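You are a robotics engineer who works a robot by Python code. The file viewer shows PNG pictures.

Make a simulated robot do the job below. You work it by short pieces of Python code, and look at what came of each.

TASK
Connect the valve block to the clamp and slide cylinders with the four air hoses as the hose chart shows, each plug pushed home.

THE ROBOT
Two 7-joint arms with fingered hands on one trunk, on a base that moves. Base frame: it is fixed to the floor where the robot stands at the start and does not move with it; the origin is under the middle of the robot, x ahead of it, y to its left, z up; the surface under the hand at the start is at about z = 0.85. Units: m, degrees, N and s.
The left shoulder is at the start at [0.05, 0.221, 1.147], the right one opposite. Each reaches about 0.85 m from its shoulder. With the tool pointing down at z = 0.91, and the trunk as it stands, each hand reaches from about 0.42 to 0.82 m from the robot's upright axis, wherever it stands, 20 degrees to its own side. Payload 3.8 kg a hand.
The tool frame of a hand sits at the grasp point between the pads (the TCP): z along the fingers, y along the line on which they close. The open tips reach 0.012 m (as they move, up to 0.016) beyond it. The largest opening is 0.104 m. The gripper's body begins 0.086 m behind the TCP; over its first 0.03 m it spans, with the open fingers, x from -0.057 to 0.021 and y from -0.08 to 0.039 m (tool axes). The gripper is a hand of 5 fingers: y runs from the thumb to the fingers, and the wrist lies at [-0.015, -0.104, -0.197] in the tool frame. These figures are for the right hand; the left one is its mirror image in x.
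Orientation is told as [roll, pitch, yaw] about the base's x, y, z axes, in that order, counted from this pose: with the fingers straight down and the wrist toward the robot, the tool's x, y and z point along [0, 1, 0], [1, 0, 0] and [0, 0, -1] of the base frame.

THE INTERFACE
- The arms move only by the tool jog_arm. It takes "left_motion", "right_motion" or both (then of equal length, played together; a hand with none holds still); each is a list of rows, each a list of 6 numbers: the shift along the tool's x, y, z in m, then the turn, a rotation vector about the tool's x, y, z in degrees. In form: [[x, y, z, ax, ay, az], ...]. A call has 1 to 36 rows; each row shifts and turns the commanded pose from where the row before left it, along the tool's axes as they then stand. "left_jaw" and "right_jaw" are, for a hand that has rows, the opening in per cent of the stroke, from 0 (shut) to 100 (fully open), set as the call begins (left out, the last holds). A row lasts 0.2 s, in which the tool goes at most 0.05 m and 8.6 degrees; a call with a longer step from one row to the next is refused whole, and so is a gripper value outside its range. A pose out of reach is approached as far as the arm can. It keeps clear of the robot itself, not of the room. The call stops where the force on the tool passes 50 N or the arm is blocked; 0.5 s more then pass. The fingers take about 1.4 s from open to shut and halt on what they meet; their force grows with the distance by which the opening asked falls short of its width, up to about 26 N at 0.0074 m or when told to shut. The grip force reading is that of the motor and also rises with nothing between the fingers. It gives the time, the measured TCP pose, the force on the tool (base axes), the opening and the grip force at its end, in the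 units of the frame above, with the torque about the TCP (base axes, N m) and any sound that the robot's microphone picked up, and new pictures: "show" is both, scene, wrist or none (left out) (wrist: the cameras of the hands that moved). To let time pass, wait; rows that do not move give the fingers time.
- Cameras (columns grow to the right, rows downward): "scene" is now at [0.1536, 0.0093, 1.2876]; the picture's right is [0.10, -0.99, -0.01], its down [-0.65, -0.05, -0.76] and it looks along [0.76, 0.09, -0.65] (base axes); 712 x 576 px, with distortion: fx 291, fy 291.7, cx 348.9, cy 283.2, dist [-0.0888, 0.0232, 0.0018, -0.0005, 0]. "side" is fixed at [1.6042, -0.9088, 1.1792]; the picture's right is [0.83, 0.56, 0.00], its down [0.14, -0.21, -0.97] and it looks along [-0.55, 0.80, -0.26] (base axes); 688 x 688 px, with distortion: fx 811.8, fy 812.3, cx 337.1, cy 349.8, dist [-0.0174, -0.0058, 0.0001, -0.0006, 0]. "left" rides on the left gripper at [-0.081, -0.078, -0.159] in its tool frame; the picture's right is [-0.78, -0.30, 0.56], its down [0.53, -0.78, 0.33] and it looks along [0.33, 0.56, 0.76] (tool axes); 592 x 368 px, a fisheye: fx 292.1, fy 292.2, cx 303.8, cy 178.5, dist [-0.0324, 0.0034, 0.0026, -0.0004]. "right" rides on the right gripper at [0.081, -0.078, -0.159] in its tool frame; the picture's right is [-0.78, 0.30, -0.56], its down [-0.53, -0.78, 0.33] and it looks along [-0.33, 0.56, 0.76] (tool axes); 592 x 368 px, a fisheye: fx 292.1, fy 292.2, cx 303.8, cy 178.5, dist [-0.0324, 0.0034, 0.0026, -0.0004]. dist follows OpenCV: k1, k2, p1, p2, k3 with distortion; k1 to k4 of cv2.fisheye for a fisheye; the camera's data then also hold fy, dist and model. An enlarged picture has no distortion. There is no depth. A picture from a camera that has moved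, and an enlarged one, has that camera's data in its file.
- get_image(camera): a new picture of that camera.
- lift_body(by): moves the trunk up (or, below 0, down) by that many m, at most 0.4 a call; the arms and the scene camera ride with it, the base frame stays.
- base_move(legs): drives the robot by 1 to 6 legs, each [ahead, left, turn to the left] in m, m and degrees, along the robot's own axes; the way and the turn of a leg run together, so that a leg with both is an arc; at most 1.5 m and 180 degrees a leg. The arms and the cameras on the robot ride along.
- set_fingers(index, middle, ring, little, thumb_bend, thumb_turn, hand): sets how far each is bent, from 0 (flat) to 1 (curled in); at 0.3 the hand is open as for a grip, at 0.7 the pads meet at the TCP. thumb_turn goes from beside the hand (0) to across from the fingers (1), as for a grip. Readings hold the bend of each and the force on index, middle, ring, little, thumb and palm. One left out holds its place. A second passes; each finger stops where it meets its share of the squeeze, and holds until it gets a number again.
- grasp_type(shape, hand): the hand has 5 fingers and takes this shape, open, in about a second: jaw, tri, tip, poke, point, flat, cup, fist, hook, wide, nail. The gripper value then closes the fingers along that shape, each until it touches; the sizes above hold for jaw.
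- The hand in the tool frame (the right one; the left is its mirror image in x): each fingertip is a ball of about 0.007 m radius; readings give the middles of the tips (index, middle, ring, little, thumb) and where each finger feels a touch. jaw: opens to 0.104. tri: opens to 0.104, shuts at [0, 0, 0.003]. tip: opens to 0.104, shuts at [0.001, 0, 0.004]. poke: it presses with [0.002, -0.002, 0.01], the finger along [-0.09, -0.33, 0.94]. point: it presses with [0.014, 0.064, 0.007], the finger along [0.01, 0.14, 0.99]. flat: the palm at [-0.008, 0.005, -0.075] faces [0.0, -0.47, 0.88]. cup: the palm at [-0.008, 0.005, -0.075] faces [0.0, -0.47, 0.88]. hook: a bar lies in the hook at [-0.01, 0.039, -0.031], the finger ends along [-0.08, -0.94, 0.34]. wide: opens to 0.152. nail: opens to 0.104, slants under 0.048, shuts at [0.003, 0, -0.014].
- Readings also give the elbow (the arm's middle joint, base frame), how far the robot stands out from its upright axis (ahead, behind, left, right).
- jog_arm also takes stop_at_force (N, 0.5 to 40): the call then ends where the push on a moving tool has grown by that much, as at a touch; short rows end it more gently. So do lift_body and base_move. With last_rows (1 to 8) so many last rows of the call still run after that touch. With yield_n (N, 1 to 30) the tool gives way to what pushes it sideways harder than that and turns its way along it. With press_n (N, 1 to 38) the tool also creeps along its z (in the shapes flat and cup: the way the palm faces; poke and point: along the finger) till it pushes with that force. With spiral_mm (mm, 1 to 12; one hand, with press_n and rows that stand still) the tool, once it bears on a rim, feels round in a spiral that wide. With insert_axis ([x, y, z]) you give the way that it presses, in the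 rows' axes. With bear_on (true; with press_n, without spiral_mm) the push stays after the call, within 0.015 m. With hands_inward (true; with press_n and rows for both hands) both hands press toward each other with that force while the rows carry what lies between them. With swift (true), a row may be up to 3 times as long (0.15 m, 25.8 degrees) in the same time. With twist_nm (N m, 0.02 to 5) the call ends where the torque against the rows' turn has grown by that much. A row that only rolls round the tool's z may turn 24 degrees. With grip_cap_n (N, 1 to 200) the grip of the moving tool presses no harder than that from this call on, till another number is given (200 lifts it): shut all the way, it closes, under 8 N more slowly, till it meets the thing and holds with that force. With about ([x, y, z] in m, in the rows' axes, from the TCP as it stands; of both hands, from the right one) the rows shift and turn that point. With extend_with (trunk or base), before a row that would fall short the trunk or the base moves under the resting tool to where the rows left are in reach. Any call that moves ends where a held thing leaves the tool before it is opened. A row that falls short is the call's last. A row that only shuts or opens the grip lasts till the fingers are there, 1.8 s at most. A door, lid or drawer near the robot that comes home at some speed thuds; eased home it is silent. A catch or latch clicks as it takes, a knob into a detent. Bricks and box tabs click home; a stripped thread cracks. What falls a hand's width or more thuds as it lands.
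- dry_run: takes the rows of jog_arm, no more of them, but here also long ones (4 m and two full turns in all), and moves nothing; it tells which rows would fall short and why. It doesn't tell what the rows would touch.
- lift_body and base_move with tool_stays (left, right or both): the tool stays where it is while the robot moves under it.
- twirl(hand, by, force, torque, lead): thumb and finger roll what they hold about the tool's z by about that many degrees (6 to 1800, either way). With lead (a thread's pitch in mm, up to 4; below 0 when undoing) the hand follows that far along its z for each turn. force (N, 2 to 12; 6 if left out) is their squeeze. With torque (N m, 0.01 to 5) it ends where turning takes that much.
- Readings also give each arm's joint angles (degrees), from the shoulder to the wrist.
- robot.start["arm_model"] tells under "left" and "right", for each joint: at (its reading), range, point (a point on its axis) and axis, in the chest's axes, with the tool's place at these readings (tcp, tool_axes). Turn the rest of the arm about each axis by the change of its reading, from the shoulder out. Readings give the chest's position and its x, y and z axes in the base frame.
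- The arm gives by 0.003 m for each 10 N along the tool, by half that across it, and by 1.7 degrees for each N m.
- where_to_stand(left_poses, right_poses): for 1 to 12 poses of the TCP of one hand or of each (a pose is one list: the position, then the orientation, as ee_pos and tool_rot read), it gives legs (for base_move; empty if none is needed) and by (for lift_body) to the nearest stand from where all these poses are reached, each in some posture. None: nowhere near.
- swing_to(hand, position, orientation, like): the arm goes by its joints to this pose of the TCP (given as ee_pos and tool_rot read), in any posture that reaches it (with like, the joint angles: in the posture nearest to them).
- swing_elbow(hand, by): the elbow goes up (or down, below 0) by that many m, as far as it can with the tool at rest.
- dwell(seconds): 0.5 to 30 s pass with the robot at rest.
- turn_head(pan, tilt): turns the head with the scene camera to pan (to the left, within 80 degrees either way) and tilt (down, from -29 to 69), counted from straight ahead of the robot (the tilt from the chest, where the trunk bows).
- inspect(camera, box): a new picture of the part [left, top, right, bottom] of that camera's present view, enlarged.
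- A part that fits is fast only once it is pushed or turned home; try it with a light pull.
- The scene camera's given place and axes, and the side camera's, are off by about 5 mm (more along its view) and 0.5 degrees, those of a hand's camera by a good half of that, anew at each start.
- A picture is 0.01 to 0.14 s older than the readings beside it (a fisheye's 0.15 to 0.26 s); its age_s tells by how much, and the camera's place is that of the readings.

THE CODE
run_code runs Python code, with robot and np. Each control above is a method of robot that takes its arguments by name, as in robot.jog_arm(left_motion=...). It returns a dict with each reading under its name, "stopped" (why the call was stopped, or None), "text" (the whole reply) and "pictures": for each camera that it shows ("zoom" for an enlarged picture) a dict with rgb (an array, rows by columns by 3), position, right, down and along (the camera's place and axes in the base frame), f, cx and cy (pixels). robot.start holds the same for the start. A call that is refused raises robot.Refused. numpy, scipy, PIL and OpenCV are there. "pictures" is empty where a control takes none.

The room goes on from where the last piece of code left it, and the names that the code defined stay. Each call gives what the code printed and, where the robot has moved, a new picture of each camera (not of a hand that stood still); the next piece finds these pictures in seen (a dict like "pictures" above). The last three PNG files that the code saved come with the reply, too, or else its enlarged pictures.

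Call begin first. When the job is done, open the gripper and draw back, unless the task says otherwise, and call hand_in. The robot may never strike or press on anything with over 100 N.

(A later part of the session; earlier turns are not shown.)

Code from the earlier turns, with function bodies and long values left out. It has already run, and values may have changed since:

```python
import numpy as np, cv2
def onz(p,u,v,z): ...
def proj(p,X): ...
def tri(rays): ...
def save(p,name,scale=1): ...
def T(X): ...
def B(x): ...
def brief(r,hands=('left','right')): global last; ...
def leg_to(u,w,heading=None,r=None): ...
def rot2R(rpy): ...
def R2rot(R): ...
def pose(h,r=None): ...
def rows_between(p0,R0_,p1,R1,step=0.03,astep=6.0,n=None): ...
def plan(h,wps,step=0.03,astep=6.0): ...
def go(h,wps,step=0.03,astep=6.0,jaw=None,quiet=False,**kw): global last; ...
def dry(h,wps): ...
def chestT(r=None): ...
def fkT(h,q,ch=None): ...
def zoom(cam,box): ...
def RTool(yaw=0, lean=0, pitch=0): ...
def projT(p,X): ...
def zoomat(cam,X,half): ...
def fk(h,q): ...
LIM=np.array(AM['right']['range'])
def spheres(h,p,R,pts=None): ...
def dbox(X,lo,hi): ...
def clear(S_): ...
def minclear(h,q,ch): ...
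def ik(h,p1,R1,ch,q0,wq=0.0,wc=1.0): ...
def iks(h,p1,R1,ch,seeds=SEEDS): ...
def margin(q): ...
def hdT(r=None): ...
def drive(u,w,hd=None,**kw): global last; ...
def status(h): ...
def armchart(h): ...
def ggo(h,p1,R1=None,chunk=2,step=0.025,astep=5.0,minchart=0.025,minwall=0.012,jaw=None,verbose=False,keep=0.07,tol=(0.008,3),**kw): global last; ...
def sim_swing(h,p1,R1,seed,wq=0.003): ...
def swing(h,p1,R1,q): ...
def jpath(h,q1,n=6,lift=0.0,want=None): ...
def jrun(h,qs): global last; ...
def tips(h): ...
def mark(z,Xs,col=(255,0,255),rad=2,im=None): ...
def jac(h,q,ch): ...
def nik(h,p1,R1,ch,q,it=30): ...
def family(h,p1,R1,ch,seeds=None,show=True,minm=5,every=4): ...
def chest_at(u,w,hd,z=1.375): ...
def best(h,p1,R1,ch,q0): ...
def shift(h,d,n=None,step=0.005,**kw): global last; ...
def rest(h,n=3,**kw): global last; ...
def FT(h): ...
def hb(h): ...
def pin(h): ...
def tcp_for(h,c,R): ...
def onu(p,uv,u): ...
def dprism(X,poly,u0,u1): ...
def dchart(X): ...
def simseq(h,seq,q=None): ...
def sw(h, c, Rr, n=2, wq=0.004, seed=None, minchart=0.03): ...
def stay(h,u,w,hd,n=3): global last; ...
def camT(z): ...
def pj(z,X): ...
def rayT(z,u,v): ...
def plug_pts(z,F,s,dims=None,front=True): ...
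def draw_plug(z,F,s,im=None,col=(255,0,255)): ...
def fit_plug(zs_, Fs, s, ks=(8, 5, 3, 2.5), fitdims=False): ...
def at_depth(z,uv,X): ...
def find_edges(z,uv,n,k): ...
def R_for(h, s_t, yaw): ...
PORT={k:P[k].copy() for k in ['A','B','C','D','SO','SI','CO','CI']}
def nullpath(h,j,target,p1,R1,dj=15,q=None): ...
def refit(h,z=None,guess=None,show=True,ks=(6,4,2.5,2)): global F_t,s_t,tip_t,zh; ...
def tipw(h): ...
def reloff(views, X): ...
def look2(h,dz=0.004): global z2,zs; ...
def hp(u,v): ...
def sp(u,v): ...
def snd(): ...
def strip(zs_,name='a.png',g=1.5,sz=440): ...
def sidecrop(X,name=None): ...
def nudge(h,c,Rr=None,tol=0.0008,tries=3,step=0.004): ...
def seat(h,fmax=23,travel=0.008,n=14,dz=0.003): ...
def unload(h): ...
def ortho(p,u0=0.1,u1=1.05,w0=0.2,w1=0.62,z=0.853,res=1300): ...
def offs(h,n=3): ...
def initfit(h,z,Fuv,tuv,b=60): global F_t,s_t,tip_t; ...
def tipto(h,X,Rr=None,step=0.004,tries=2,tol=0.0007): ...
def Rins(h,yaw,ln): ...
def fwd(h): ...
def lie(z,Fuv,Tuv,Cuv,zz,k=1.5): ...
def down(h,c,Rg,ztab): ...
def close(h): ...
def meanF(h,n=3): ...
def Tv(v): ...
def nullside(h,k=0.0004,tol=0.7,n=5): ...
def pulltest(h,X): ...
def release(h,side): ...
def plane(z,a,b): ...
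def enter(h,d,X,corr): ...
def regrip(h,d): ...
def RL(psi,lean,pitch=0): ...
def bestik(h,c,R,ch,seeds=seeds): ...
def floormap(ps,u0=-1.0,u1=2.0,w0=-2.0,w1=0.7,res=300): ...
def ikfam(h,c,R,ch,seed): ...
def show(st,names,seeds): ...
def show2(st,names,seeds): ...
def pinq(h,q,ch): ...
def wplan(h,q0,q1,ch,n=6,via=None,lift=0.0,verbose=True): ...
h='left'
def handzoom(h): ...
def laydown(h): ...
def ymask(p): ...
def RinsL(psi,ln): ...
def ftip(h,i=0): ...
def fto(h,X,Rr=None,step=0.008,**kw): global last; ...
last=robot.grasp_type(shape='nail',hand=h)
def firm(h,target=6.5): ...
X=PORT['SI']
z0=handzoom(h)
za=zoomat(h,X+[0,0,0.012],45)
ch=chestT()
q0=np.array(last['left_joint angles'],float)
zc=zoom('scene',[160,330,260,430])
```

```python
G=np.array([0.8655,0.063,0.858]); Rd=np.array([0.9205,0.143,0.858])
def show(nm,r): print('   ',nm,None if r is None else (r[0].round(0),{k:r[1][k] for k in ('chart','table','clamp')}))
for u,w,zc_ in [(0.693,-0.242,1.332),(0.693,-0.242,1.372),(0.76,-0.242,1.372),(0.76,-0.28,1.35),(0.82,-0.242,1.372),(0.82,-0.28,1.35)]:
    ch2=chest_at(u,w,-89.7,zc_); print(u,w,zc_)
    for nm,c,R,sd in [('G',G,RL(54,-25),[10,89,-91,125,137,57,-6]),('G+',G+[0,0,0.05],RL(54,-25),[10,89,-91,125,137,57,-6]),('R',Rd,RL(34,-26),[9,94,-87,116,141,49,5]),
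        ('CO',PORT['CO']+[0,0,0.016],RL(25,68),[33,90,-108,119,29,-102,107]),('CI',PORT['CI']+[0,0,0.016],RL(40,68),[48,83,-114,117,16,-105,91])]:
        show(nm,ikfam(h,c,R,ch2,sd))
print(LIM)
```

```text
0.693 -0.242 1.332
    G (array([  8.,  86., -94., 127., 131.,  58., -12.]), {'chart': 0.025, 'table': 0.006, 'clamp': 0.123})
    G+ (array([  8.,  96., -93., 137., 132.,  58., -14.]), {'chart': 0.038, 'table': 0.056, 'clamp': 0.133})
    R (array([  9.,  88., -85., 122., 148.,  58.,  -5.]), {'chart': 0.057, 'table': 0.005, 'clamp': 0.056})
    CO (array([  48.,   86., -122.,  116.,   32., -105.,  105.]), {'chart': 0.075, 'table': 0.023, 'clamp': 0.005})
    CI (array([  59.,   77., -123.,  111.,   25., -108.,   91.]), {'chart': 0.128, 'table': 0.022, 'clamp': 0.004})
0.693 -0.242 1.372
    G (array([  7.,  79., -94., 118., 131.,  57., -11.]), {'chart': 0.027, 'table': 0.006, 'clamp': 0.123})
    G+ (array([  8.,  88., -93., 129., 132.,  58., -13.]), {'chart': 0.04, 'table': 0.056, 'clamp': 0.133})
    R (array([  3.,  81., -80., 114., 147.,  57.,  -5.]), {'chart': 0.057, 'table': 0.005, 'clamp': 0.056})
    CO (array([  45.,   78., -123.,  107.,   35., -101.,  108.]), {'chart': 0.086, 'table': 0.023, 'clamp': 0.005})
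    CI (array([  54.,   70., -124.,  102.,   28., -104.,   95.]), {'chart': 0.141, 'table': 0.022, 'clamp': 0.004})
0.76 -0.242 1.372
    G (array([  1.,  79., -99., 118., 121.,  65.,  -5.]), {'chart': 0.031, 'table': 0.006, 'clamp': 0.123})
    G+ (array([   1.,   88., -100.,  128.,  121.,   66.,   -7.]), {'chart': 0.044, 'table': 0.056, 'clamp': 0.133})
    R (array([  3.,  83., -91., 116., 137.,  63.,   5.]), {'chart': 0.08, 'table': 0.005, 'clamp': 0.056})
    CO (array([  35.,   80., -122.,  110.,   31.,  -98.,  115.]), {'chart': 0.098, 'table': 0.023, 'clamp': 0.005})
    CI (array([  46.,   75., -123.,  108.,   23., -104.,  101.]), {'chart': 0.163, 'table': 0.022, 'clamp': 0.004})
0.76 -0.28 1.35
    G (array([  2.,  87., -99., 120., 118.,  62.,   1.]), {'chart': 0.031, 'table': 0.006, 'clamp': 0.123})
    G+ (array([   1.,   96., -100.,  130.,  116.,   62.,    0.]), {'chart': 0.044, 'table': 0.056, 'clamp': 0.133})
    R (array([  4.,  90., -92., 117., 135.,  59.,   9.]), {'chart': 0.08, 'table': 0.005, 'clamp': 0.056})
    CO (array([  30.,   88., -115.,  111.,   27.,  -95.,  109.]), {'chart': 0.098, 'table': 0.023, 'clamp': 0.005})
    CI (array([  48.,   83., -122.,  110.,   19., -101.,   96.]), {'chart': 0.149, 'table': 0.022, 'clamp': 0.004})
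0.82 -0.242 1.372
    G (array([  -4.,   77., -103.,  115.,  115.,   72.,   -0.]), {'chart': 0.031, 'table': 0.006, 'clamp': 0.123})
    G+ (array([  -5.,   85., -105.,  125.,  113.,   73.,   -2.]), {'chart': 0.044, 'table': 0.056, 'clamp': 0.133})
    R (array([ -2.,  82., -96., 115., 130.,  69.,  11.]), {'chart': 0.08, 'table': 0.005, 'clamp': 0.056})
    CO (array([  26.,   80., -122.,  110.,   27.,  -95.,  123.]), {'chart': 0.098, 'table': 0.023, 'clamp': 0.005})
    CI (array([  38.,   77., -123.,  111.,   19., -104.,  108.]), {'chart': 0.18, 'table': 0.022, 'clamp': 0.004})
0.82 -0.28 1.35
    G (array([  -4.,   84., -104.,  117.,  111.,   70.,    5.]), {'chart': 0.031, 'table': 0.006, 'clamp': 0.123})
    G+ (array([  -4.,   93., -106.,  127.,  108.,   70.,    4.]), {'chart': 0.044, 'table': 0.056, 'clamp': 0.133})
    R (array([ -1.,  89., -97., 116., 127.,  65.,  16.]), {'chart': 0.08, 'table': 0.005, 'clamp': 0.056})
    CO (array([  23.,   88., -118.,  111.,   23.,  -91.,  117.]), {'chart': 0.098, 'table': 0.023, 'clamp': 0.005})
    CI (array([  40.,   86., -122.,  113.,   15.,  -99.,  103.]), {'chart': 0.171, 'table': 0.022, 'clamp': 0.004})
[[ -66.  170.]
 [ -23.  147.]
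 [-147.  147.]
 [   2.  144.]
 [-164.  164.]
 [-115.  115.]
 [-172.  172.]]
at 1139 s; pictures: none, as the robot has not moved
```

```python
last=robot.lift_body(by=0.04); print(last['stopped'],pin(h),chestT()[0])
r=drive(0.755,-0.245); last=r
ch=chestT(); q0=np.array(last['left_joint angles'],float); print(q0,pin(h),ch[0],hdT())
q1=ikfam(h,(0.94,0.13,0.97),RL(50,-25),ch,[1,96,-100,130,121,66,-7]); print(q1)
qs=wplan(h,q0,q1[0],ch,n=8,lift=0.0,via=[0.03,0.02,0])
```

```text
None [0.8963 0.3439 1.0561] [ 0.6639 -0.2414  1.3698]
t 1141.6 stopped None
  left T [0.9421 0.3488 1.0537] rot [67.8, -1.0, 6.7] F [-0.5, -0.1, -0.7] op 0.0211 gf 0.0 q [28.9, 89.6, -71.4, 115.5, 20.5, -110.5, 66.6] elbT [0.7878 0.2704 1.3504]
  right T [ 1.2451 -0.478   1.3042] rot [0.0, -1.9, -42.7] F [0.0, 0.6, 0.3] op 0.0207 gf 0.0 q [52.0, 35.9, -16.9, 112.7, 41.1, -110.6, 28.1] elbT [ 0.982  -0.6254  1.2439]
  base T [ 0.7565 -0.2472] -43.2 chest [ 0.7215 -0.2433  1.3695] trunk [-0.44, 0.017]
[  28.9   89.6  -71.4  115.5   20.5 -110.5   66.6] [0.9533 0.3394 1.0564] [ 0.7215 -0.2433  1.3695] -89.80000000000001
(array([  8.1232, 106.901 , -88.7791, 135.6228, 132.7348,  48.4761,
        -3.9299]), {'chart': 0.103, 'wall': 0.264, 'table': 0.118, 'valve': 0.286, 'slide': 0.179, 'clamp': 0.11, 'card': 0.269})
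    [ 31.  98. -69. 120.  35. -91.  58.] [0.964 0.323 1.046] z [-0.65  0.51 -0.56] y [ 0.72  0.65 -0.25] {'chart': 0.225, 'wall': 0.248, 'slide': 0.166, 'valve': 0.353, 'table': 0.184}
    [ 31. 105. -67. 121.  49. -71.  49.] [0.972 0.303 1.035] z [-0.59  0.36 -0.72] y [ 0.78  0.47 -0.4 ] {'chart': 0.24, 'wall': 0.255, 'slide': 0.169, 'valve': 0.356, 'table': 0.175}
    [ 29. 111. -68. 120.  63. -51.  40.] [0.976 0.28  1.024] z [-0.51  0.17 -0.85] y [ 0.84  0.31 -0.44] {'chart': 0.25, 'wall': 0.268, 'slide': 0.168, 'valve': 0.354, 'table': 0.168}
    [ 26. 115. -71. 119.  77. -31.  31.] [0.976 0.255 1.014] z [-0.38 -0.02 -0.92] y [ 0.9   0.21 -0.38] {'chart': 0.255, 'wall': 0.276, 'slide': 0.163, 'valve': 0.348, 'table': 0.163}
    [ 22. 117. -76. 120.  91. -11.  23.] [0.973 0.228 1.003] z [-0.22 -0.2  -0.95] y [ 0.94  0.21 -0.26] {'chart': 0.229, 'wall': 0.28, 'slide': 0.155, 'valve': 0.34, 'table': 0.156}
    [ 17. 117. -82. 124. 105.   9.  14.] [0.966 0.198 0.992] z [-0.04 -0.33 -0.94] y [ 0.95  0.3  -0.14] {'chart': 0.18, 'wall': 0.279, 'slide': 0.152, 'valve': 0.317, 'table': 0.142}
    [ 12. 114. -86. 129. 119.  29.   5.] [0.955 0.165 0.981] z [ 0.15 -0.37 -0.92] y [ 0.89  0.46 -0.04] {'chart': 0.129, 'wall': 0.273, 'slide': 0.158, 'valve': 0.288, 'table': 0.129}
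    [  8. 107. -89. 136. 133.  48.  -4.] [0.94 0.13 0.97] z [ 0.27 -0.32 -0.91] y [0.77 0.64 0.  ] {'chart': 0.103, 'wall': 0.264, 'slide': 0.179, 'valve': 0.286, 'table': 0.118}
at 1142 s; pictures: scene, right, left, side
```

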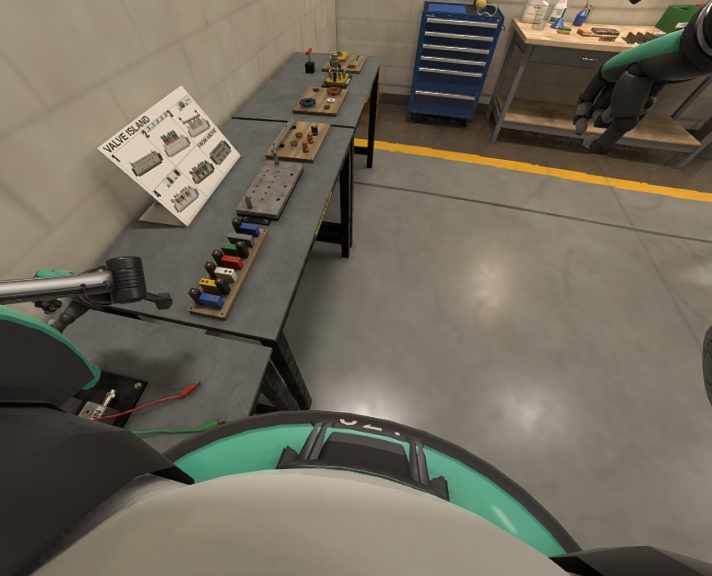

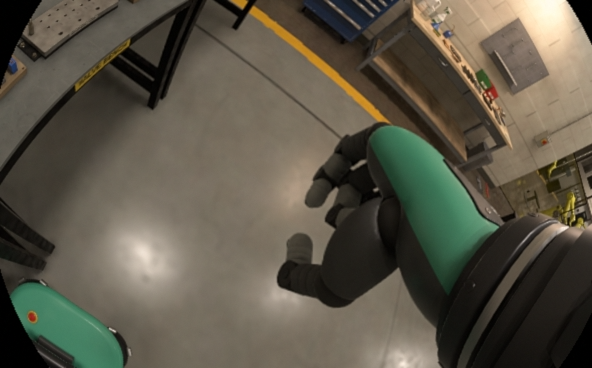

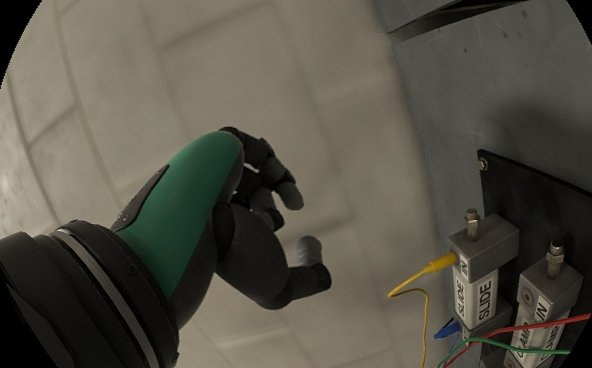

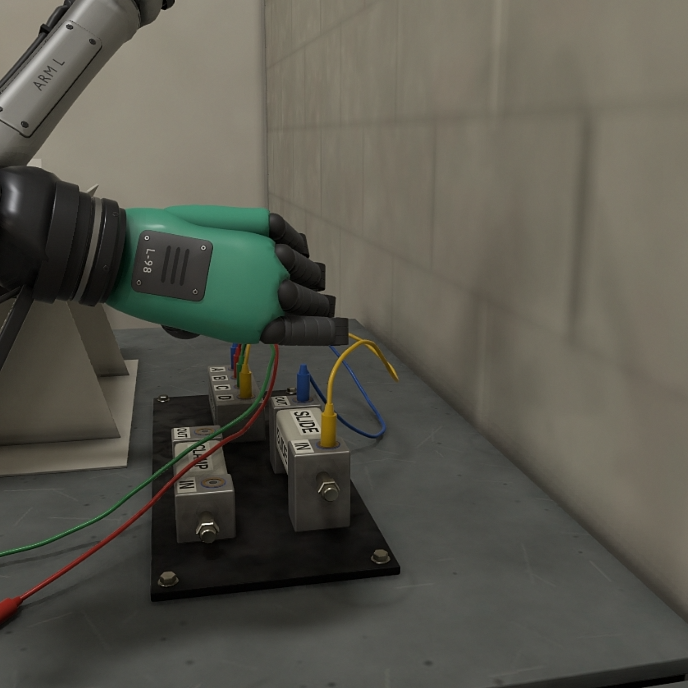

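```python
jrun(h,qs)
sw(h,(0.885,0.07,0.905),RL(54,-25),n=2); print(status(h))
z=handzoom(h); save(z,'a.png',1.5)
```

```text
t 1142.9 None [30.9, 99.4, -69.5, 121.3, 34.5, -89.8, 58.4] dq 1 0.229 0.247
  t 1144.1 None [31.1, 105.0, -68.1, 120.8, 48.1, -70.5, 49.0] dq 1 0.244 0.256
  t 1145.4 None [33.0, 110.5, -70.8, 120.0, 62.4, -52.1, 39.3] dq 4 0.252 0.27
  t 1146.5 None [26.4, 115.5, -71.3, 119.4, 77.1, -31.2, 31.0] dq 0 0.259 0.278
  t 1147.5 None [23.3, 117.5, -76.9, 120.4, 91.2, -11.8, 21.9] dq 1 0.232 0.28
  t 1148.4 None [14.8, 116.7, -80.1, 123.1, 104.1, 9.4, 14.8] dq 2 0.185 0.279
  t 1149.4 None [10.2, 114.0, -84.7, 129.2, 118.2, 29.2, 5.9] dq 2 0.133 0.274
  t 1150.4 None [7.8, 107.0, -88.7, 135.7, 132.0, 48.7, -3.5] dq 1 0.106 0.265
t 1150.4 stopped None
  left T [0.9458 0.1259 0.9558] rot [-25.1, 0.0, -3.7] F [0.0, 0.2, -0.1] op 0.0211 gf 0.0 q [7.8, 107.0, -88.7, 135.7, 132.0, 48.7, -3.5] elbT [0.7547 0.2668 1.4262]
  base T [ 0.7569 -0.2472] -43.2 chest [ 0.7261 -0.2442  1.3711] trunk [-0.44, 0.017]
  t 1151.3 None [4.7, 98.1, -92.4, 132.7, 127.4, 55.7, -5.5] dq 0 0.08 0.259
  t 1152.2 None [1.7, 88.8, -95.2, 127.9, 123.7, 61.4, -7.2] dq 5 0.058 0.261
t 1152.2 stopped None
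  left T [0.8889 0.0673 0.8902] rot [-25.1, 0.1, -7.5] F [0.1, 0.2, -0.4] op 0.0211 gf 0.0 q [1.7, 88.8, -95.2, 127.9, 123.7, 61.4, -7.2] elbT [0.7621 0.2723 1.3331]
  base T [ 0.7569 -0.2472] -43.2 chest [ 0.726  -0.2442  1.3711] trunk [-0.44, 0.017]
{'chart': 0.058, 'wall': 0.261, 'table': 0.053, 'valve': 0.255, 'slide': 0.214, 'clamp': 0.125, 'card': 0.346}
at 1152 s; pictures: scene, right, left, side, a.png
```

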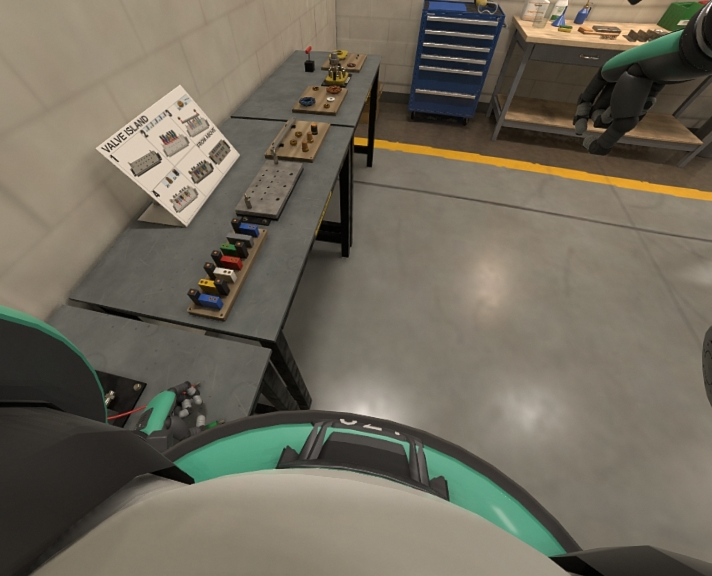

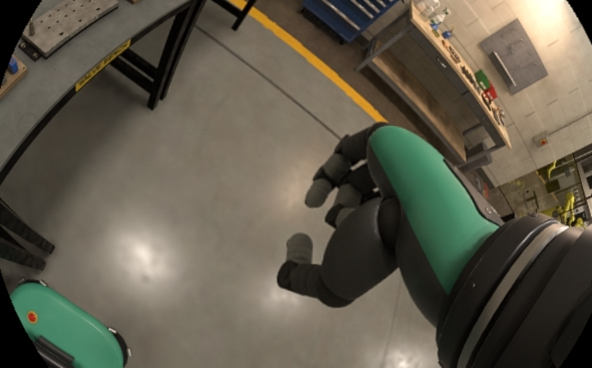

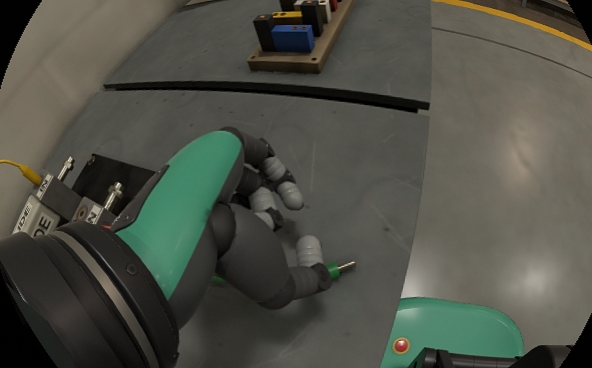

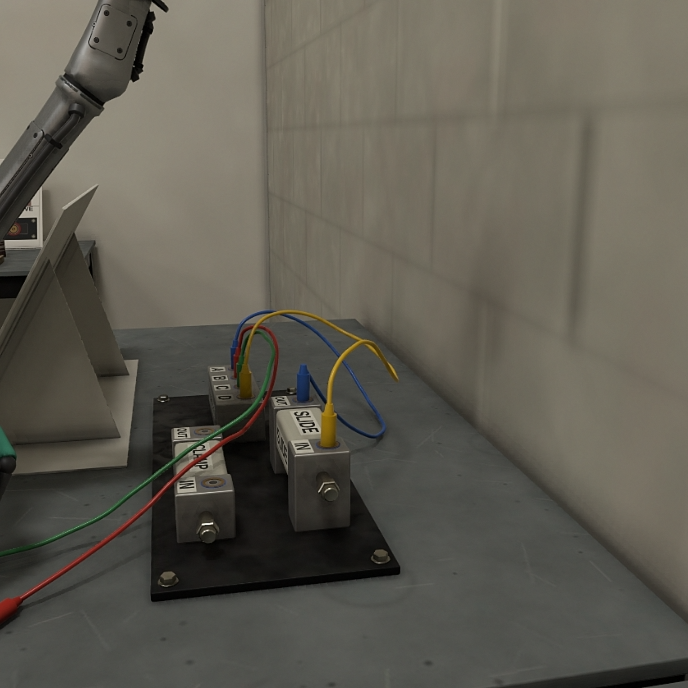

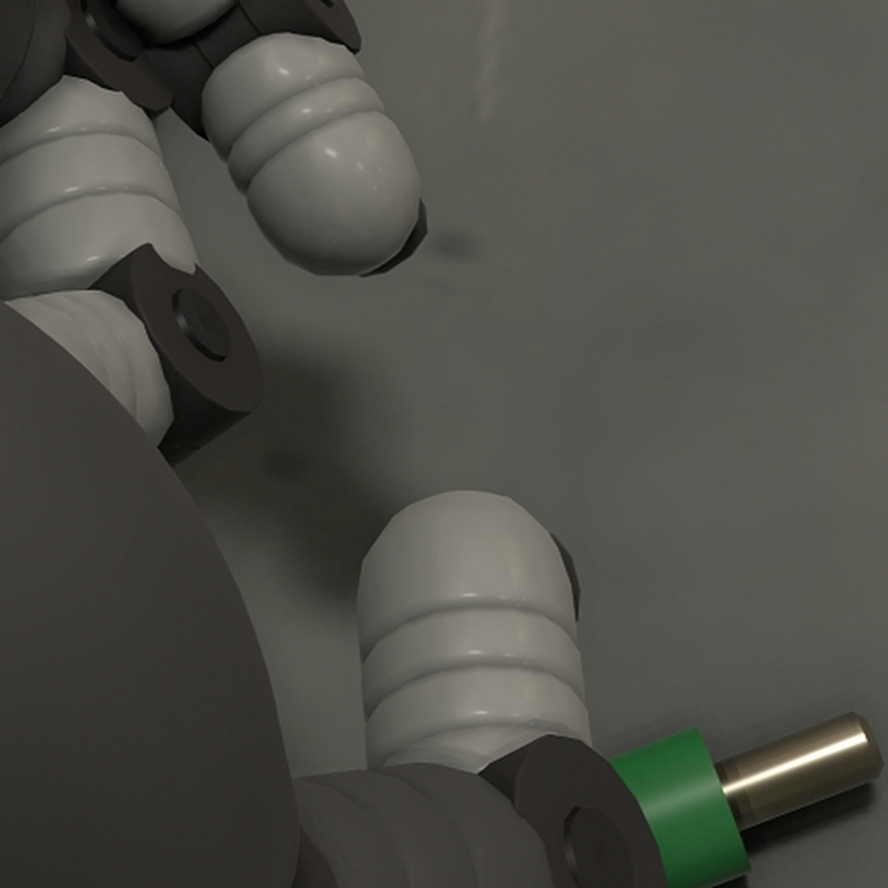

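```python
F,ax,yaw=lie(z,(724,800),(872,743),(724,800),0.8555,k=1.5)
c=F-ax*0.017; c[2]=0.880
sw(h,c,RL(54,-25),n=1,minchart=0.025); print(status(h),pin(h))
z=handzoom(h); save(z,'a.png',1.5)
```

```text
F [0.8751 0.0442 0.8555] ax [ 0.5965 -0.8026  0.    ] yaw 126.6 stem 0.0134 L 0.0134
  t 1153.5 None [21.4, 82.1, -119.4, 123.6, 122.9, 66.9, -5.0] dq 7 0.039 0.267
t 1153.5 stopped None
  left T [0.8677 0.0541 0.8664] rot [-25.2, 0.2, -7.6] F [0.4, 0.1, 0.0] op 0.0211 gf 0.1 q [21.4, 82.1, -119.4, 123.6, 122.9, 66.9, -5.0] elbT [0.7744 0.2616 1.3035]
  base T [ 0.7569 -0.2472] -43.2 chest [ 0.7262 -0.2437  1.3696] trunk [-0.44, 0.017]
{'chart': 0.039, 'wall': 0.267, 'table': 0.029, 'valve': 0.245, 'slide': 0.225, 'clamp': 0.131, 'card': 0.371} [0.8657 0.0569 0.8808]
at 1154 s; pictures: scene, left, side, a.png
```

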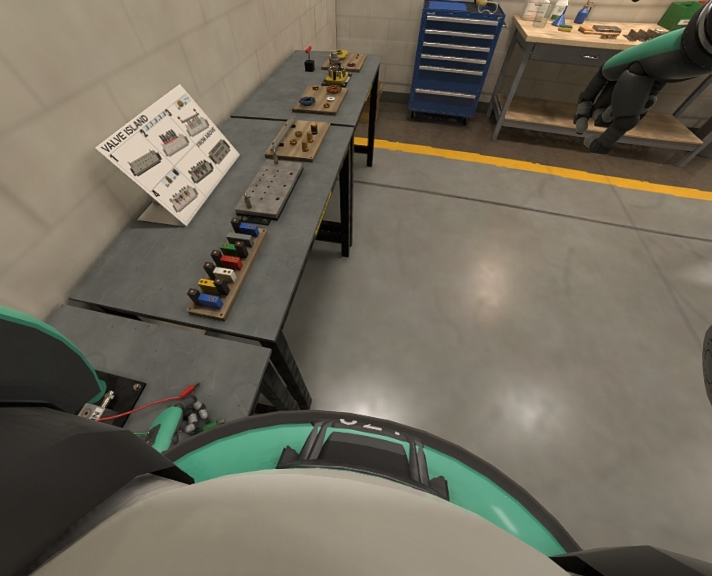

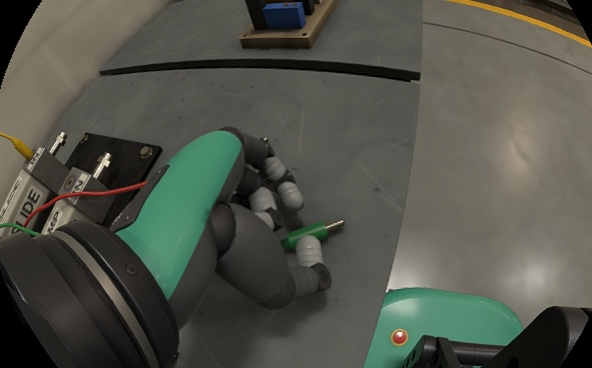

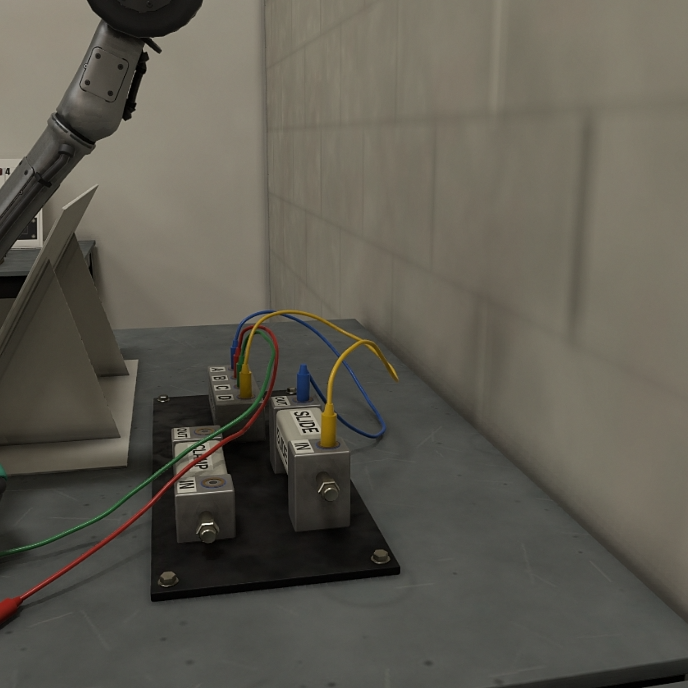

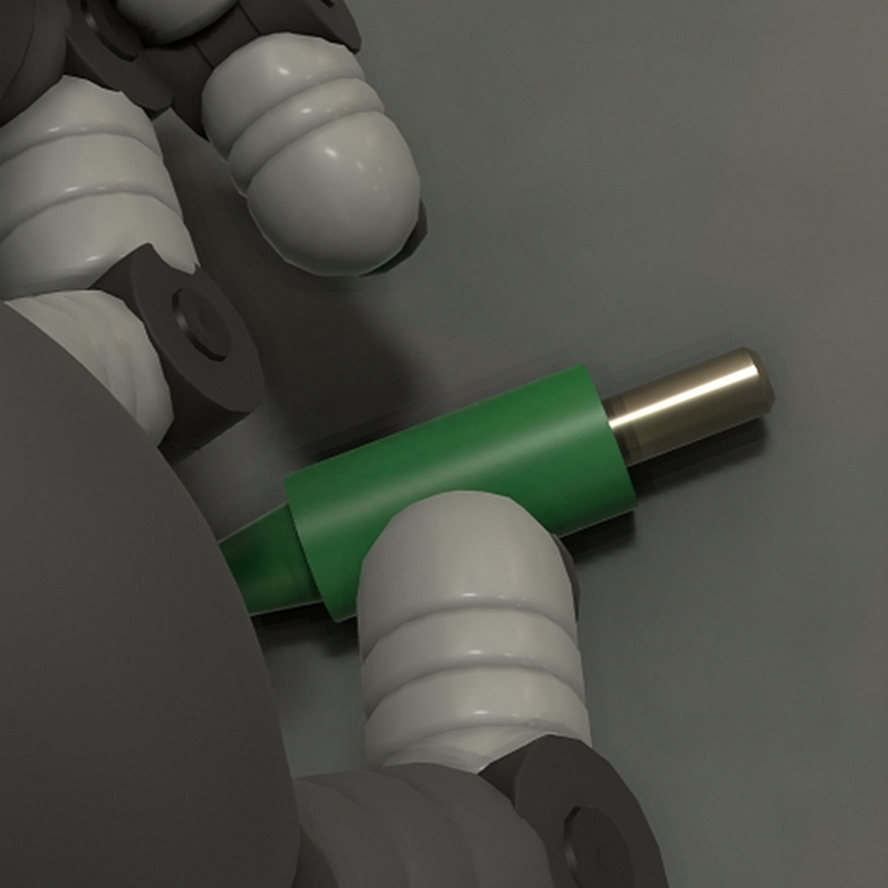

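```python
F,ax,yaw=lie(z,(611,438),(764,380),(313,550),0.8555,k=1.5)
psi=-np.degrees(np.arctan2(ax[1],ax[0])); print(psi)
Rg=RL(psi,-25)
down(h,F-ax*0.0165,Rg,0.849); print(status(h),last['left_joint angles'])
z=handzoom(h); save(z,'a.png',1.5)
```

```text
F [0.8756 0.0463 0.8555] ax [ 0.5943 -0.8043  0.    ] yaw 126.5 stem 0.0135 L 0.0395
53.540611736987124
above [0.8658 0.0597 0.8685]
t 1159.3 stopped in row 7 (left hand): the force on the tool changed by as much as was asked; the commanded pose now lies on the row's line, as far along as the tool got [0.8673 0.0561 0.8443] F [-1.1  0.5  0.7] op 0.0211 gf 0.1 ff [0.8, 0.0, 0.0, 0.0, 0.7, 0.0] tips [-0.0024, 0.0182, -0.0142] [-0.0036, -0.0185, -0.0153] touch [[0.0031, 0.0213, -0.0082], None, None, None, [0.0023, -0.0213, -0.0074]]
[0.8653 0.0588 0.8587] [-1.1191  0.4557  0.7   ]
{'chart': 0.033, 'wall': 0.273, 'table': 0.007, 'valve': 0.235, 'slide': 0.224, 'clamp': 0.127, 'card': 0.37} [23.2, 77.5, -121.7, 118.7, 124.4, 68.0, -3.0]
at 1159 s; pictures: scene, left, side, a.png
```

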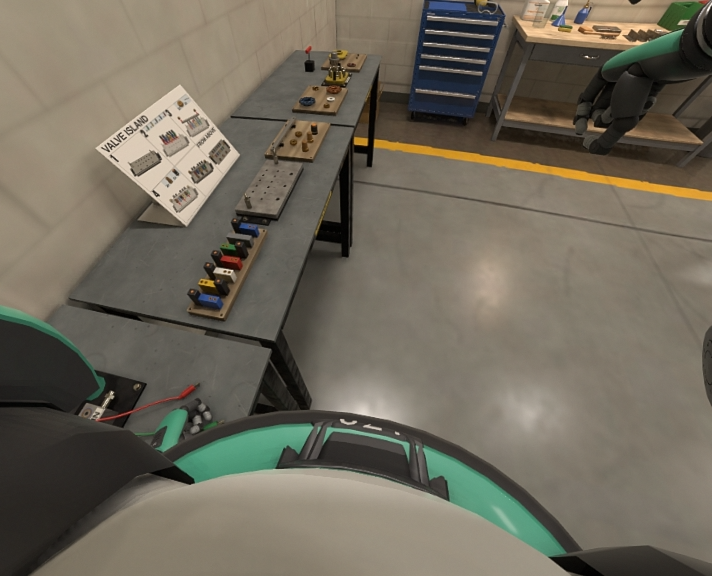

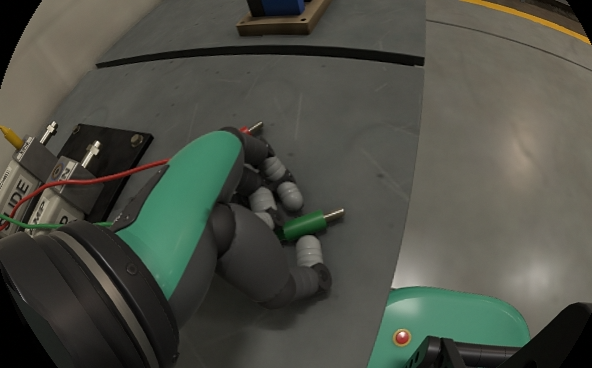

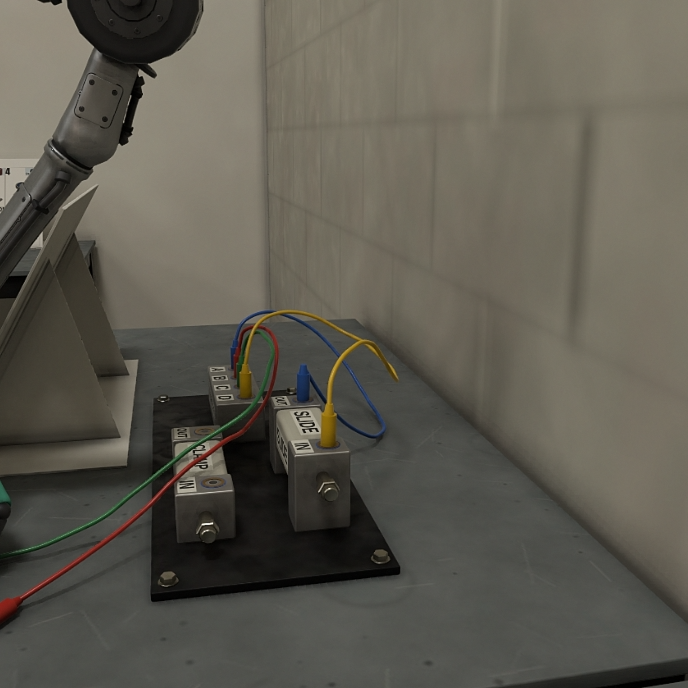

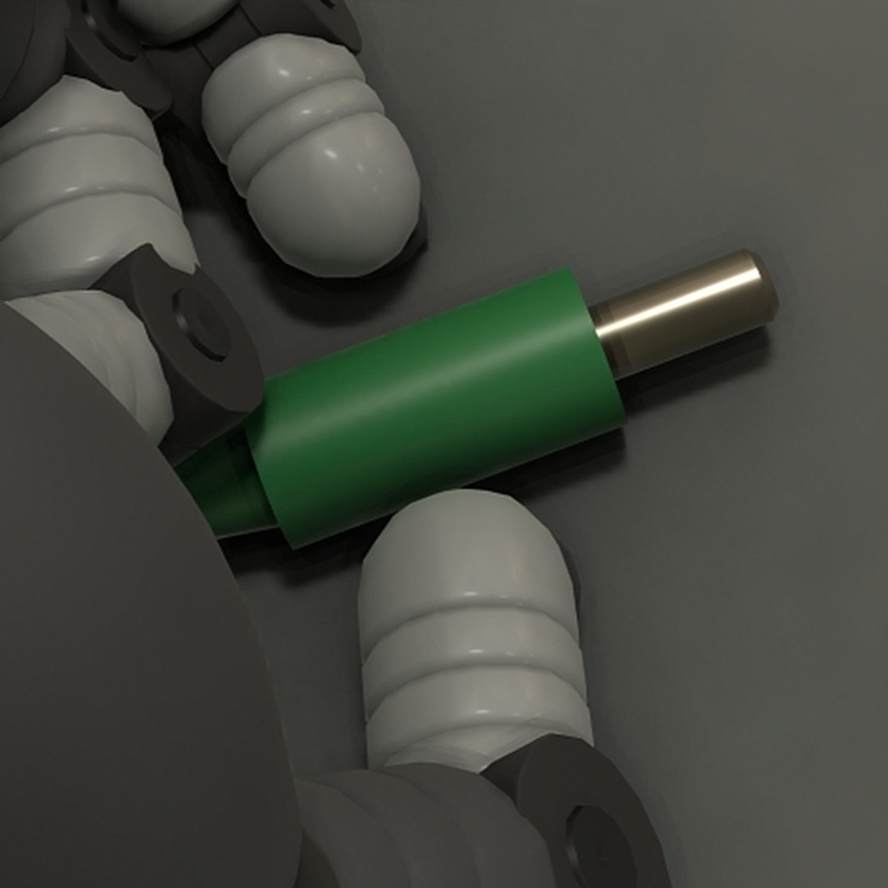

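```python
close(h)
shift(h,np.array([0.003,0.002,0.015]),n=5); hb(h)
firm(h); print(status(h))
z=handzoom(h); save(z,'a.png',1.5)
```

```text
t 1162.0 None [0.8674 0.0558 0.8443] F [ 0.2 -0.1  2.2] op 0.0064 gf 5.8 ff [8.7, 0.1, 0.0, 0.1, 7.7, 0.0] tips [-0.003, 0.0091, -0.0134] [-0.0022, -0.0128, -0.0144] touch [[-0.0032, 0.0057, -0.0133], None, None, None, [-0.0022, -0.0081, -0.0138]]
[0.8654 0.0586 0.8587]
t 1163.5 None [0.8702 0.0564 0.8582] F [ 0.2 -0.6  0.2] op 0.0069 gf 4.8 ff [4.9, 0.0, 0.1, 0.0, 4.8, 0.0] tips [-0.0048, 0.0095, -0.0127] [-0.0022, -0.0128, -0.0144] touch [[-0.0032, 0.0044, -0.0134], None, None, None, [-0.002, -0.0081, -0.0144]]
12 t 1164.4 None [0.8704 0.0563 0.8586] F [-0.2 -0.7 -0.7] op 0.0064 gf 5.7 ff [5.3, 0.1, 0.0, 0.1, 5.2, 0.1] tips [-0.0048, 0.0095, -0.0127] [-0.0028, -0.0133, -0.015] touch [[-0.0033, 0.0055, -0.0128], None, None, None, [-0.0014, -0.0082, -0.0129]]
14 t 1165.3 None [0.8704 0.0563 0.8586] F [-0.3 -0.6 -0.6] op 0.0062 gf 6.3 ff [6.4, 0.1, 0.0, 0.1, 6.1, 0.1] tips [-0.0046, 0.0093, -0.0126] [-0.002, -0.0122, -0.0151] touch [[-0.0035, 0.0054, -0.0126], None, None, None, [-0.0015, -0.0079, -0.0121]]
16 t 1166.2 None [0.8704 0.0563 0.8586] F [-0.4 -0.4 -0.3] op 0.0062 gf 7.5 ff [6.6, 0.0, 0.1, 0.1, 6.5, 0.0] tips [-0.0046, 0.0093, -0.0126] [-0.002, -0.0122, -0.0151] touch [[-0.0034, 0.0054, -0.0133], None, None, None, [-0.0024, -0.0075, -0.0121]]
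18 t 1167.1 None [0.8704 0.0563 0.8586] F [-0.1  0.   1.1] op 0.0063 gf 7.8 ff [7.6, 0.0, 0.0, 0.0, 7.4, 0.0] tips [-0.0028, 0.0092, -0.0124] [-0.002, -0.0122, -0.0151] touch [[-0.0035, 0.0053, -0.0126], None, None, None, [-0.0018, -0.0082, -0.0136]]
{'chart': 0.039, 'wall': 0.269, 'table': 0.021, 'valve': 0.242, 'slide': 0.224, 'clamp': 0.128, 'card': 0.368}
at 1167 s; pictures: scene, left, side, a.png
```

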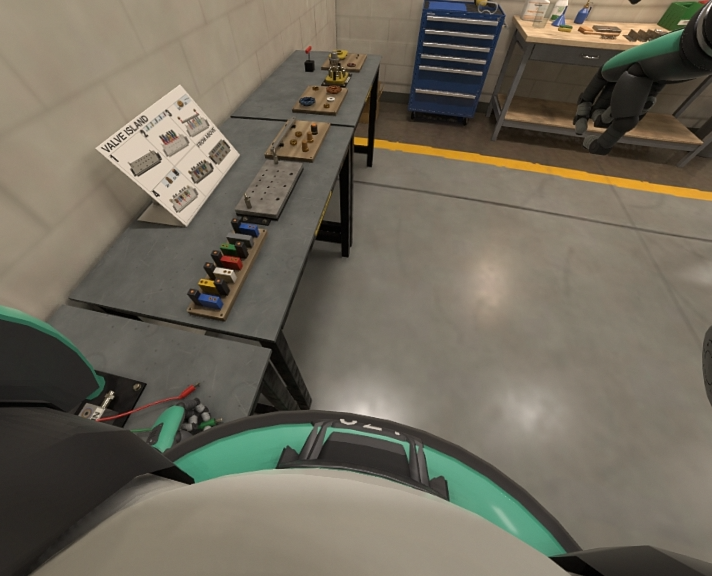

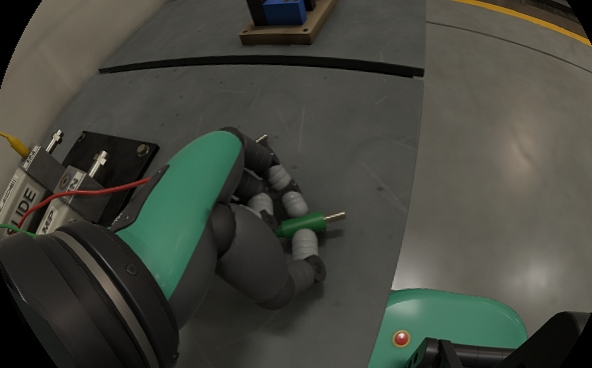

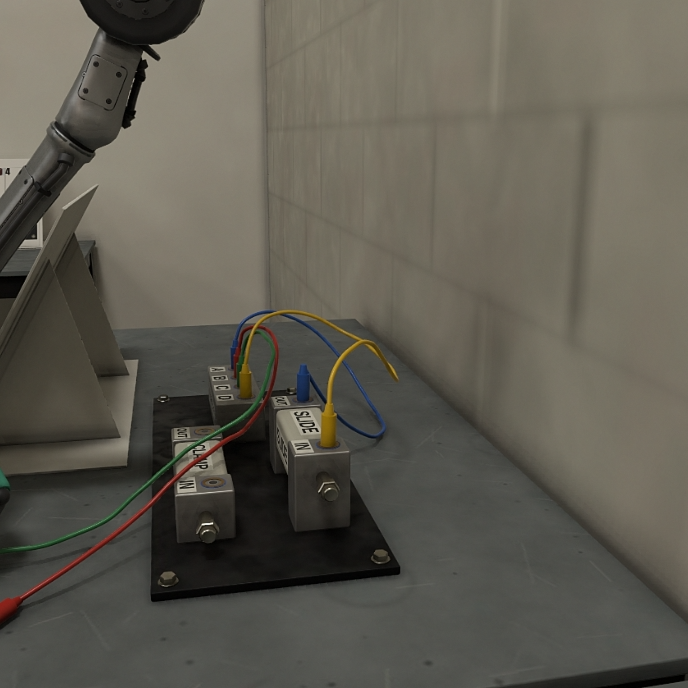

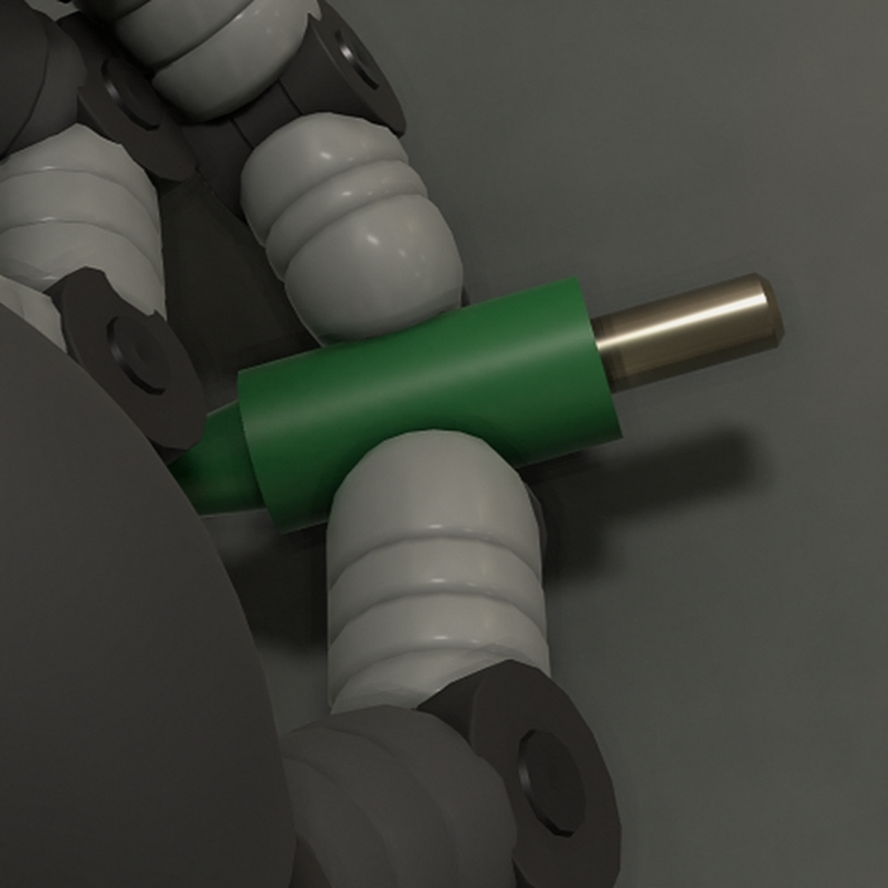

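```python
im=initfit(h,z,(601/1.5,357/1.5),(774/1.5,310/1.5),b=65); save(im,'a.png',1.5)
sw(h,(0.895,0.08,0.91),RL(52,-25),n=1)
sw(h,(0.925,0.14,0.98),RL(48,-25),n=1); hb(h)
ch=chestT(); q0=np.array(last['left_joint angles'],float); print(q0)
X=PORT['CO']
for zz in (1.2,1.15,1.1,1.0,0.93):
    print(zz,ikfam(h,(0.73,0.33,zz),RinsL(25,66),ch,[35,100,-110,125,31,-98,110]))
q1=ikfam(h,(0.80,0.35,1.17),RinsL(25,60),ch,[35,110,-90,130,31,-98,100]); print(q1)
qs=wplan(h,q0,q1[0],ch,n=8,lift=0.0,via=[0.06,0.02,0.01])
```

```text
s_t [-0.9043 -0.081   0.4192] b 65.1 lat -4.6 F_t [-0.0153 -0.0002 -0.0053] s [ 0.5218 -0.853   0.0022] tilt 90.1 res 0.20
  t 1168.0 None [26.7, 90.8, -118.2, 129.1, 126.3, 60.4, -7.1] dq 0 0.064 0.261
t 1168.0 stopped None
  left T [0.8959 0.0761 0.8963] rot [-25.0, 0.1, -5.3] F [0.0, 0.7, -0.6] op 0.0063 gf 8.0 q [26.7, 90.8, -118.2, 129.1, 126.3, 60.4, -7.1] elbT [0.7596 0.2711 1.3443]
  base T [ 0.7569 -0.2472] -43.2 chest [ 0.727  -0.2447  1.37  ] trunk [-0.44, 0.017]
  t 1169.3 None [26.4, 111.5, -107.8, 137.2, 129.0, 45.3, -4.6] dq 2 0.089 0.271
t 1169.3 stopped None
  left T [0.9269 0.1357 0.9663] rot [-24.8, 0.2, -1.5] F [0.6, 0.0, -0.5] op 0.0063 gf 8.1 q [26.4, 111.5, -107.8, 137.2, 129.0, 45.3, -4.6] elbT [0.7189 0.259  1.4357]
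  base T [ 0.7569 -0.2472] -43.2 chest [ 0.7271 -0.2445  1.3701] trunk [-0.44, 0.017]
t 1169.3 None [0.9269 0.1357 0.9663] F [ 0.4  0.4 -0.5] op 0.0063 gf 8.1 ff [7.3, 0.0, 0.0, 0.0, 7.0, 0.1] tips [-0.0042, 0.0091, -0.0126] [-0.002, -0.0122, -0.0151] touch [[-0.0035, 0.0052, -0.0121], None, None, None, [-0.0021, -0.0083, -0.0123]]
[  26.4  111.5 -107.8  137.2  129.    45.3   -4.6]
1.2 None
1.15 None
1.1 (array([ -3.5316, 121.5882, -73.4483, 139.77  ,  34.2344, -94.4609,
       109.7436]), {'chart': 0.114, 'wall': 0.247, 'table': 0.209, 'valve': 0.22, 'slide': 0.17, 'clamp': 0.18, 'card': 0.346})
1.0 (array([  12.5654,   98.8647,  -90.0606,  123.3148,   26.7009, -101.2891,
        108.0719]), {'chart': 0.114, 'wall': 0.247, 'table': 0.109, 'valve': 0.138, 'slide': 0.071, 'clamp': 0.098, 'card': 0.346})
0.93 (array([  40.7074,   84.945 , -122.038 ,  109.3747,   28.2786,  -98.5852,
        111.8004]), {'chart': 0.117, 'wall': 0.247, 'table': 0.039, 'valve': 0.099, 'slide': 0.01, 'clamp': 0.028, 'card': 0.346})
(array([ 28.4044, 132.2769, -76.3461, 141.6134,  38.9161, -94.8909,
        83.9747]), {'chart': 0.19, 'wall': 0.227, 'table': 0.297, 'valve': 0.316, 'slide': 0.241, 'clamp': 0.261, 'card': 0.278})
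    [  28.  121. -102.  134.  118.   28.    6.] [0.936 0.174 1.008] z [ 0.22 -0.37 -0.9 ] y [ 0.81  0.58 -0.04] {'chart': 0.11, 'wall': 0.289, 'slide': 0.155, 'valve': 0.288, 'table': 0.156}
    [ 30. 129. -96. 132. 106.  10.  18.] [0.939 0.207 1.035] z [ 0.09 -0.36 -0.93] y [ 0.86  0.5  -0.12] {'chart': 0.154, 'wall': 0.307, 'slide': 0.154, 'valve': 0.312, 'table': 0.184}
    [ 33. 134. -88. 131.  95.  -7.  29.] [0.934 0.237 1.061] z [-0.08 -0.29 -0.95] y [ 0.86  0.47 -0.21] {'chart': 0.203, 'wall': 0.287, 'slide': 0.165, 'valve': 0.331, 'table': 0.213}
    [ 35. 137. -81. 131.  84. -25.  40.] [0.922 0.265 1.085] z [-0.25 -0.16 -0.95] y [ 0.81  0.51 -0.3 ] {'chart': 0.236, 'wall': 0.267, 'slide': 0.183, 'valve': 0.337, 'table': 0.239}
    [ 36. 138. -75. 134.  73. -42.  51.] [0.903 0.29  1.108] z [-0.41 -0.01 -0.91] y [ 0.72  0.61 -0.33] {'chart': 0.234, 'wall': 0.254, 'slide': 0.202, 'valve': 0.341, 'table': 0.257}
    [ 35. 138. -72. 137.  61. -60.  62.] [0.876 0.312 1.13 ] z [-0.55  0.15 -0.82] y [ 0.61  0.74 -0.28] {'chart': 0.224, 'wall': 0.241, 'slide': 0.208, 'valve': 0.338, 'table': 0.276}
    [ 32. 136. -72. 140.  50. -77.  73.] [0.842 0.332 1.151] z [-0.67  0.29 -0.68] y [ 0.51  0.85 -0.13] {'chart': 0.209, 'wall': 0.234, 'slide': 0.222, 'valve': 0.33, 'table': 0.296}
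    [ 28. 132. -76. 142.  39. -95.  84.] [0.8  0.35 1.17] z [-0.77  0.4  -0.5 ] y [0.42 0.9  0.08] {'chart': 0.19, 'wall': 0.227, 'slide': 0.241, 'valve': 0.316, 'table': 0.297}
at 1169 s; pictures: scene, left, side, a.png
```

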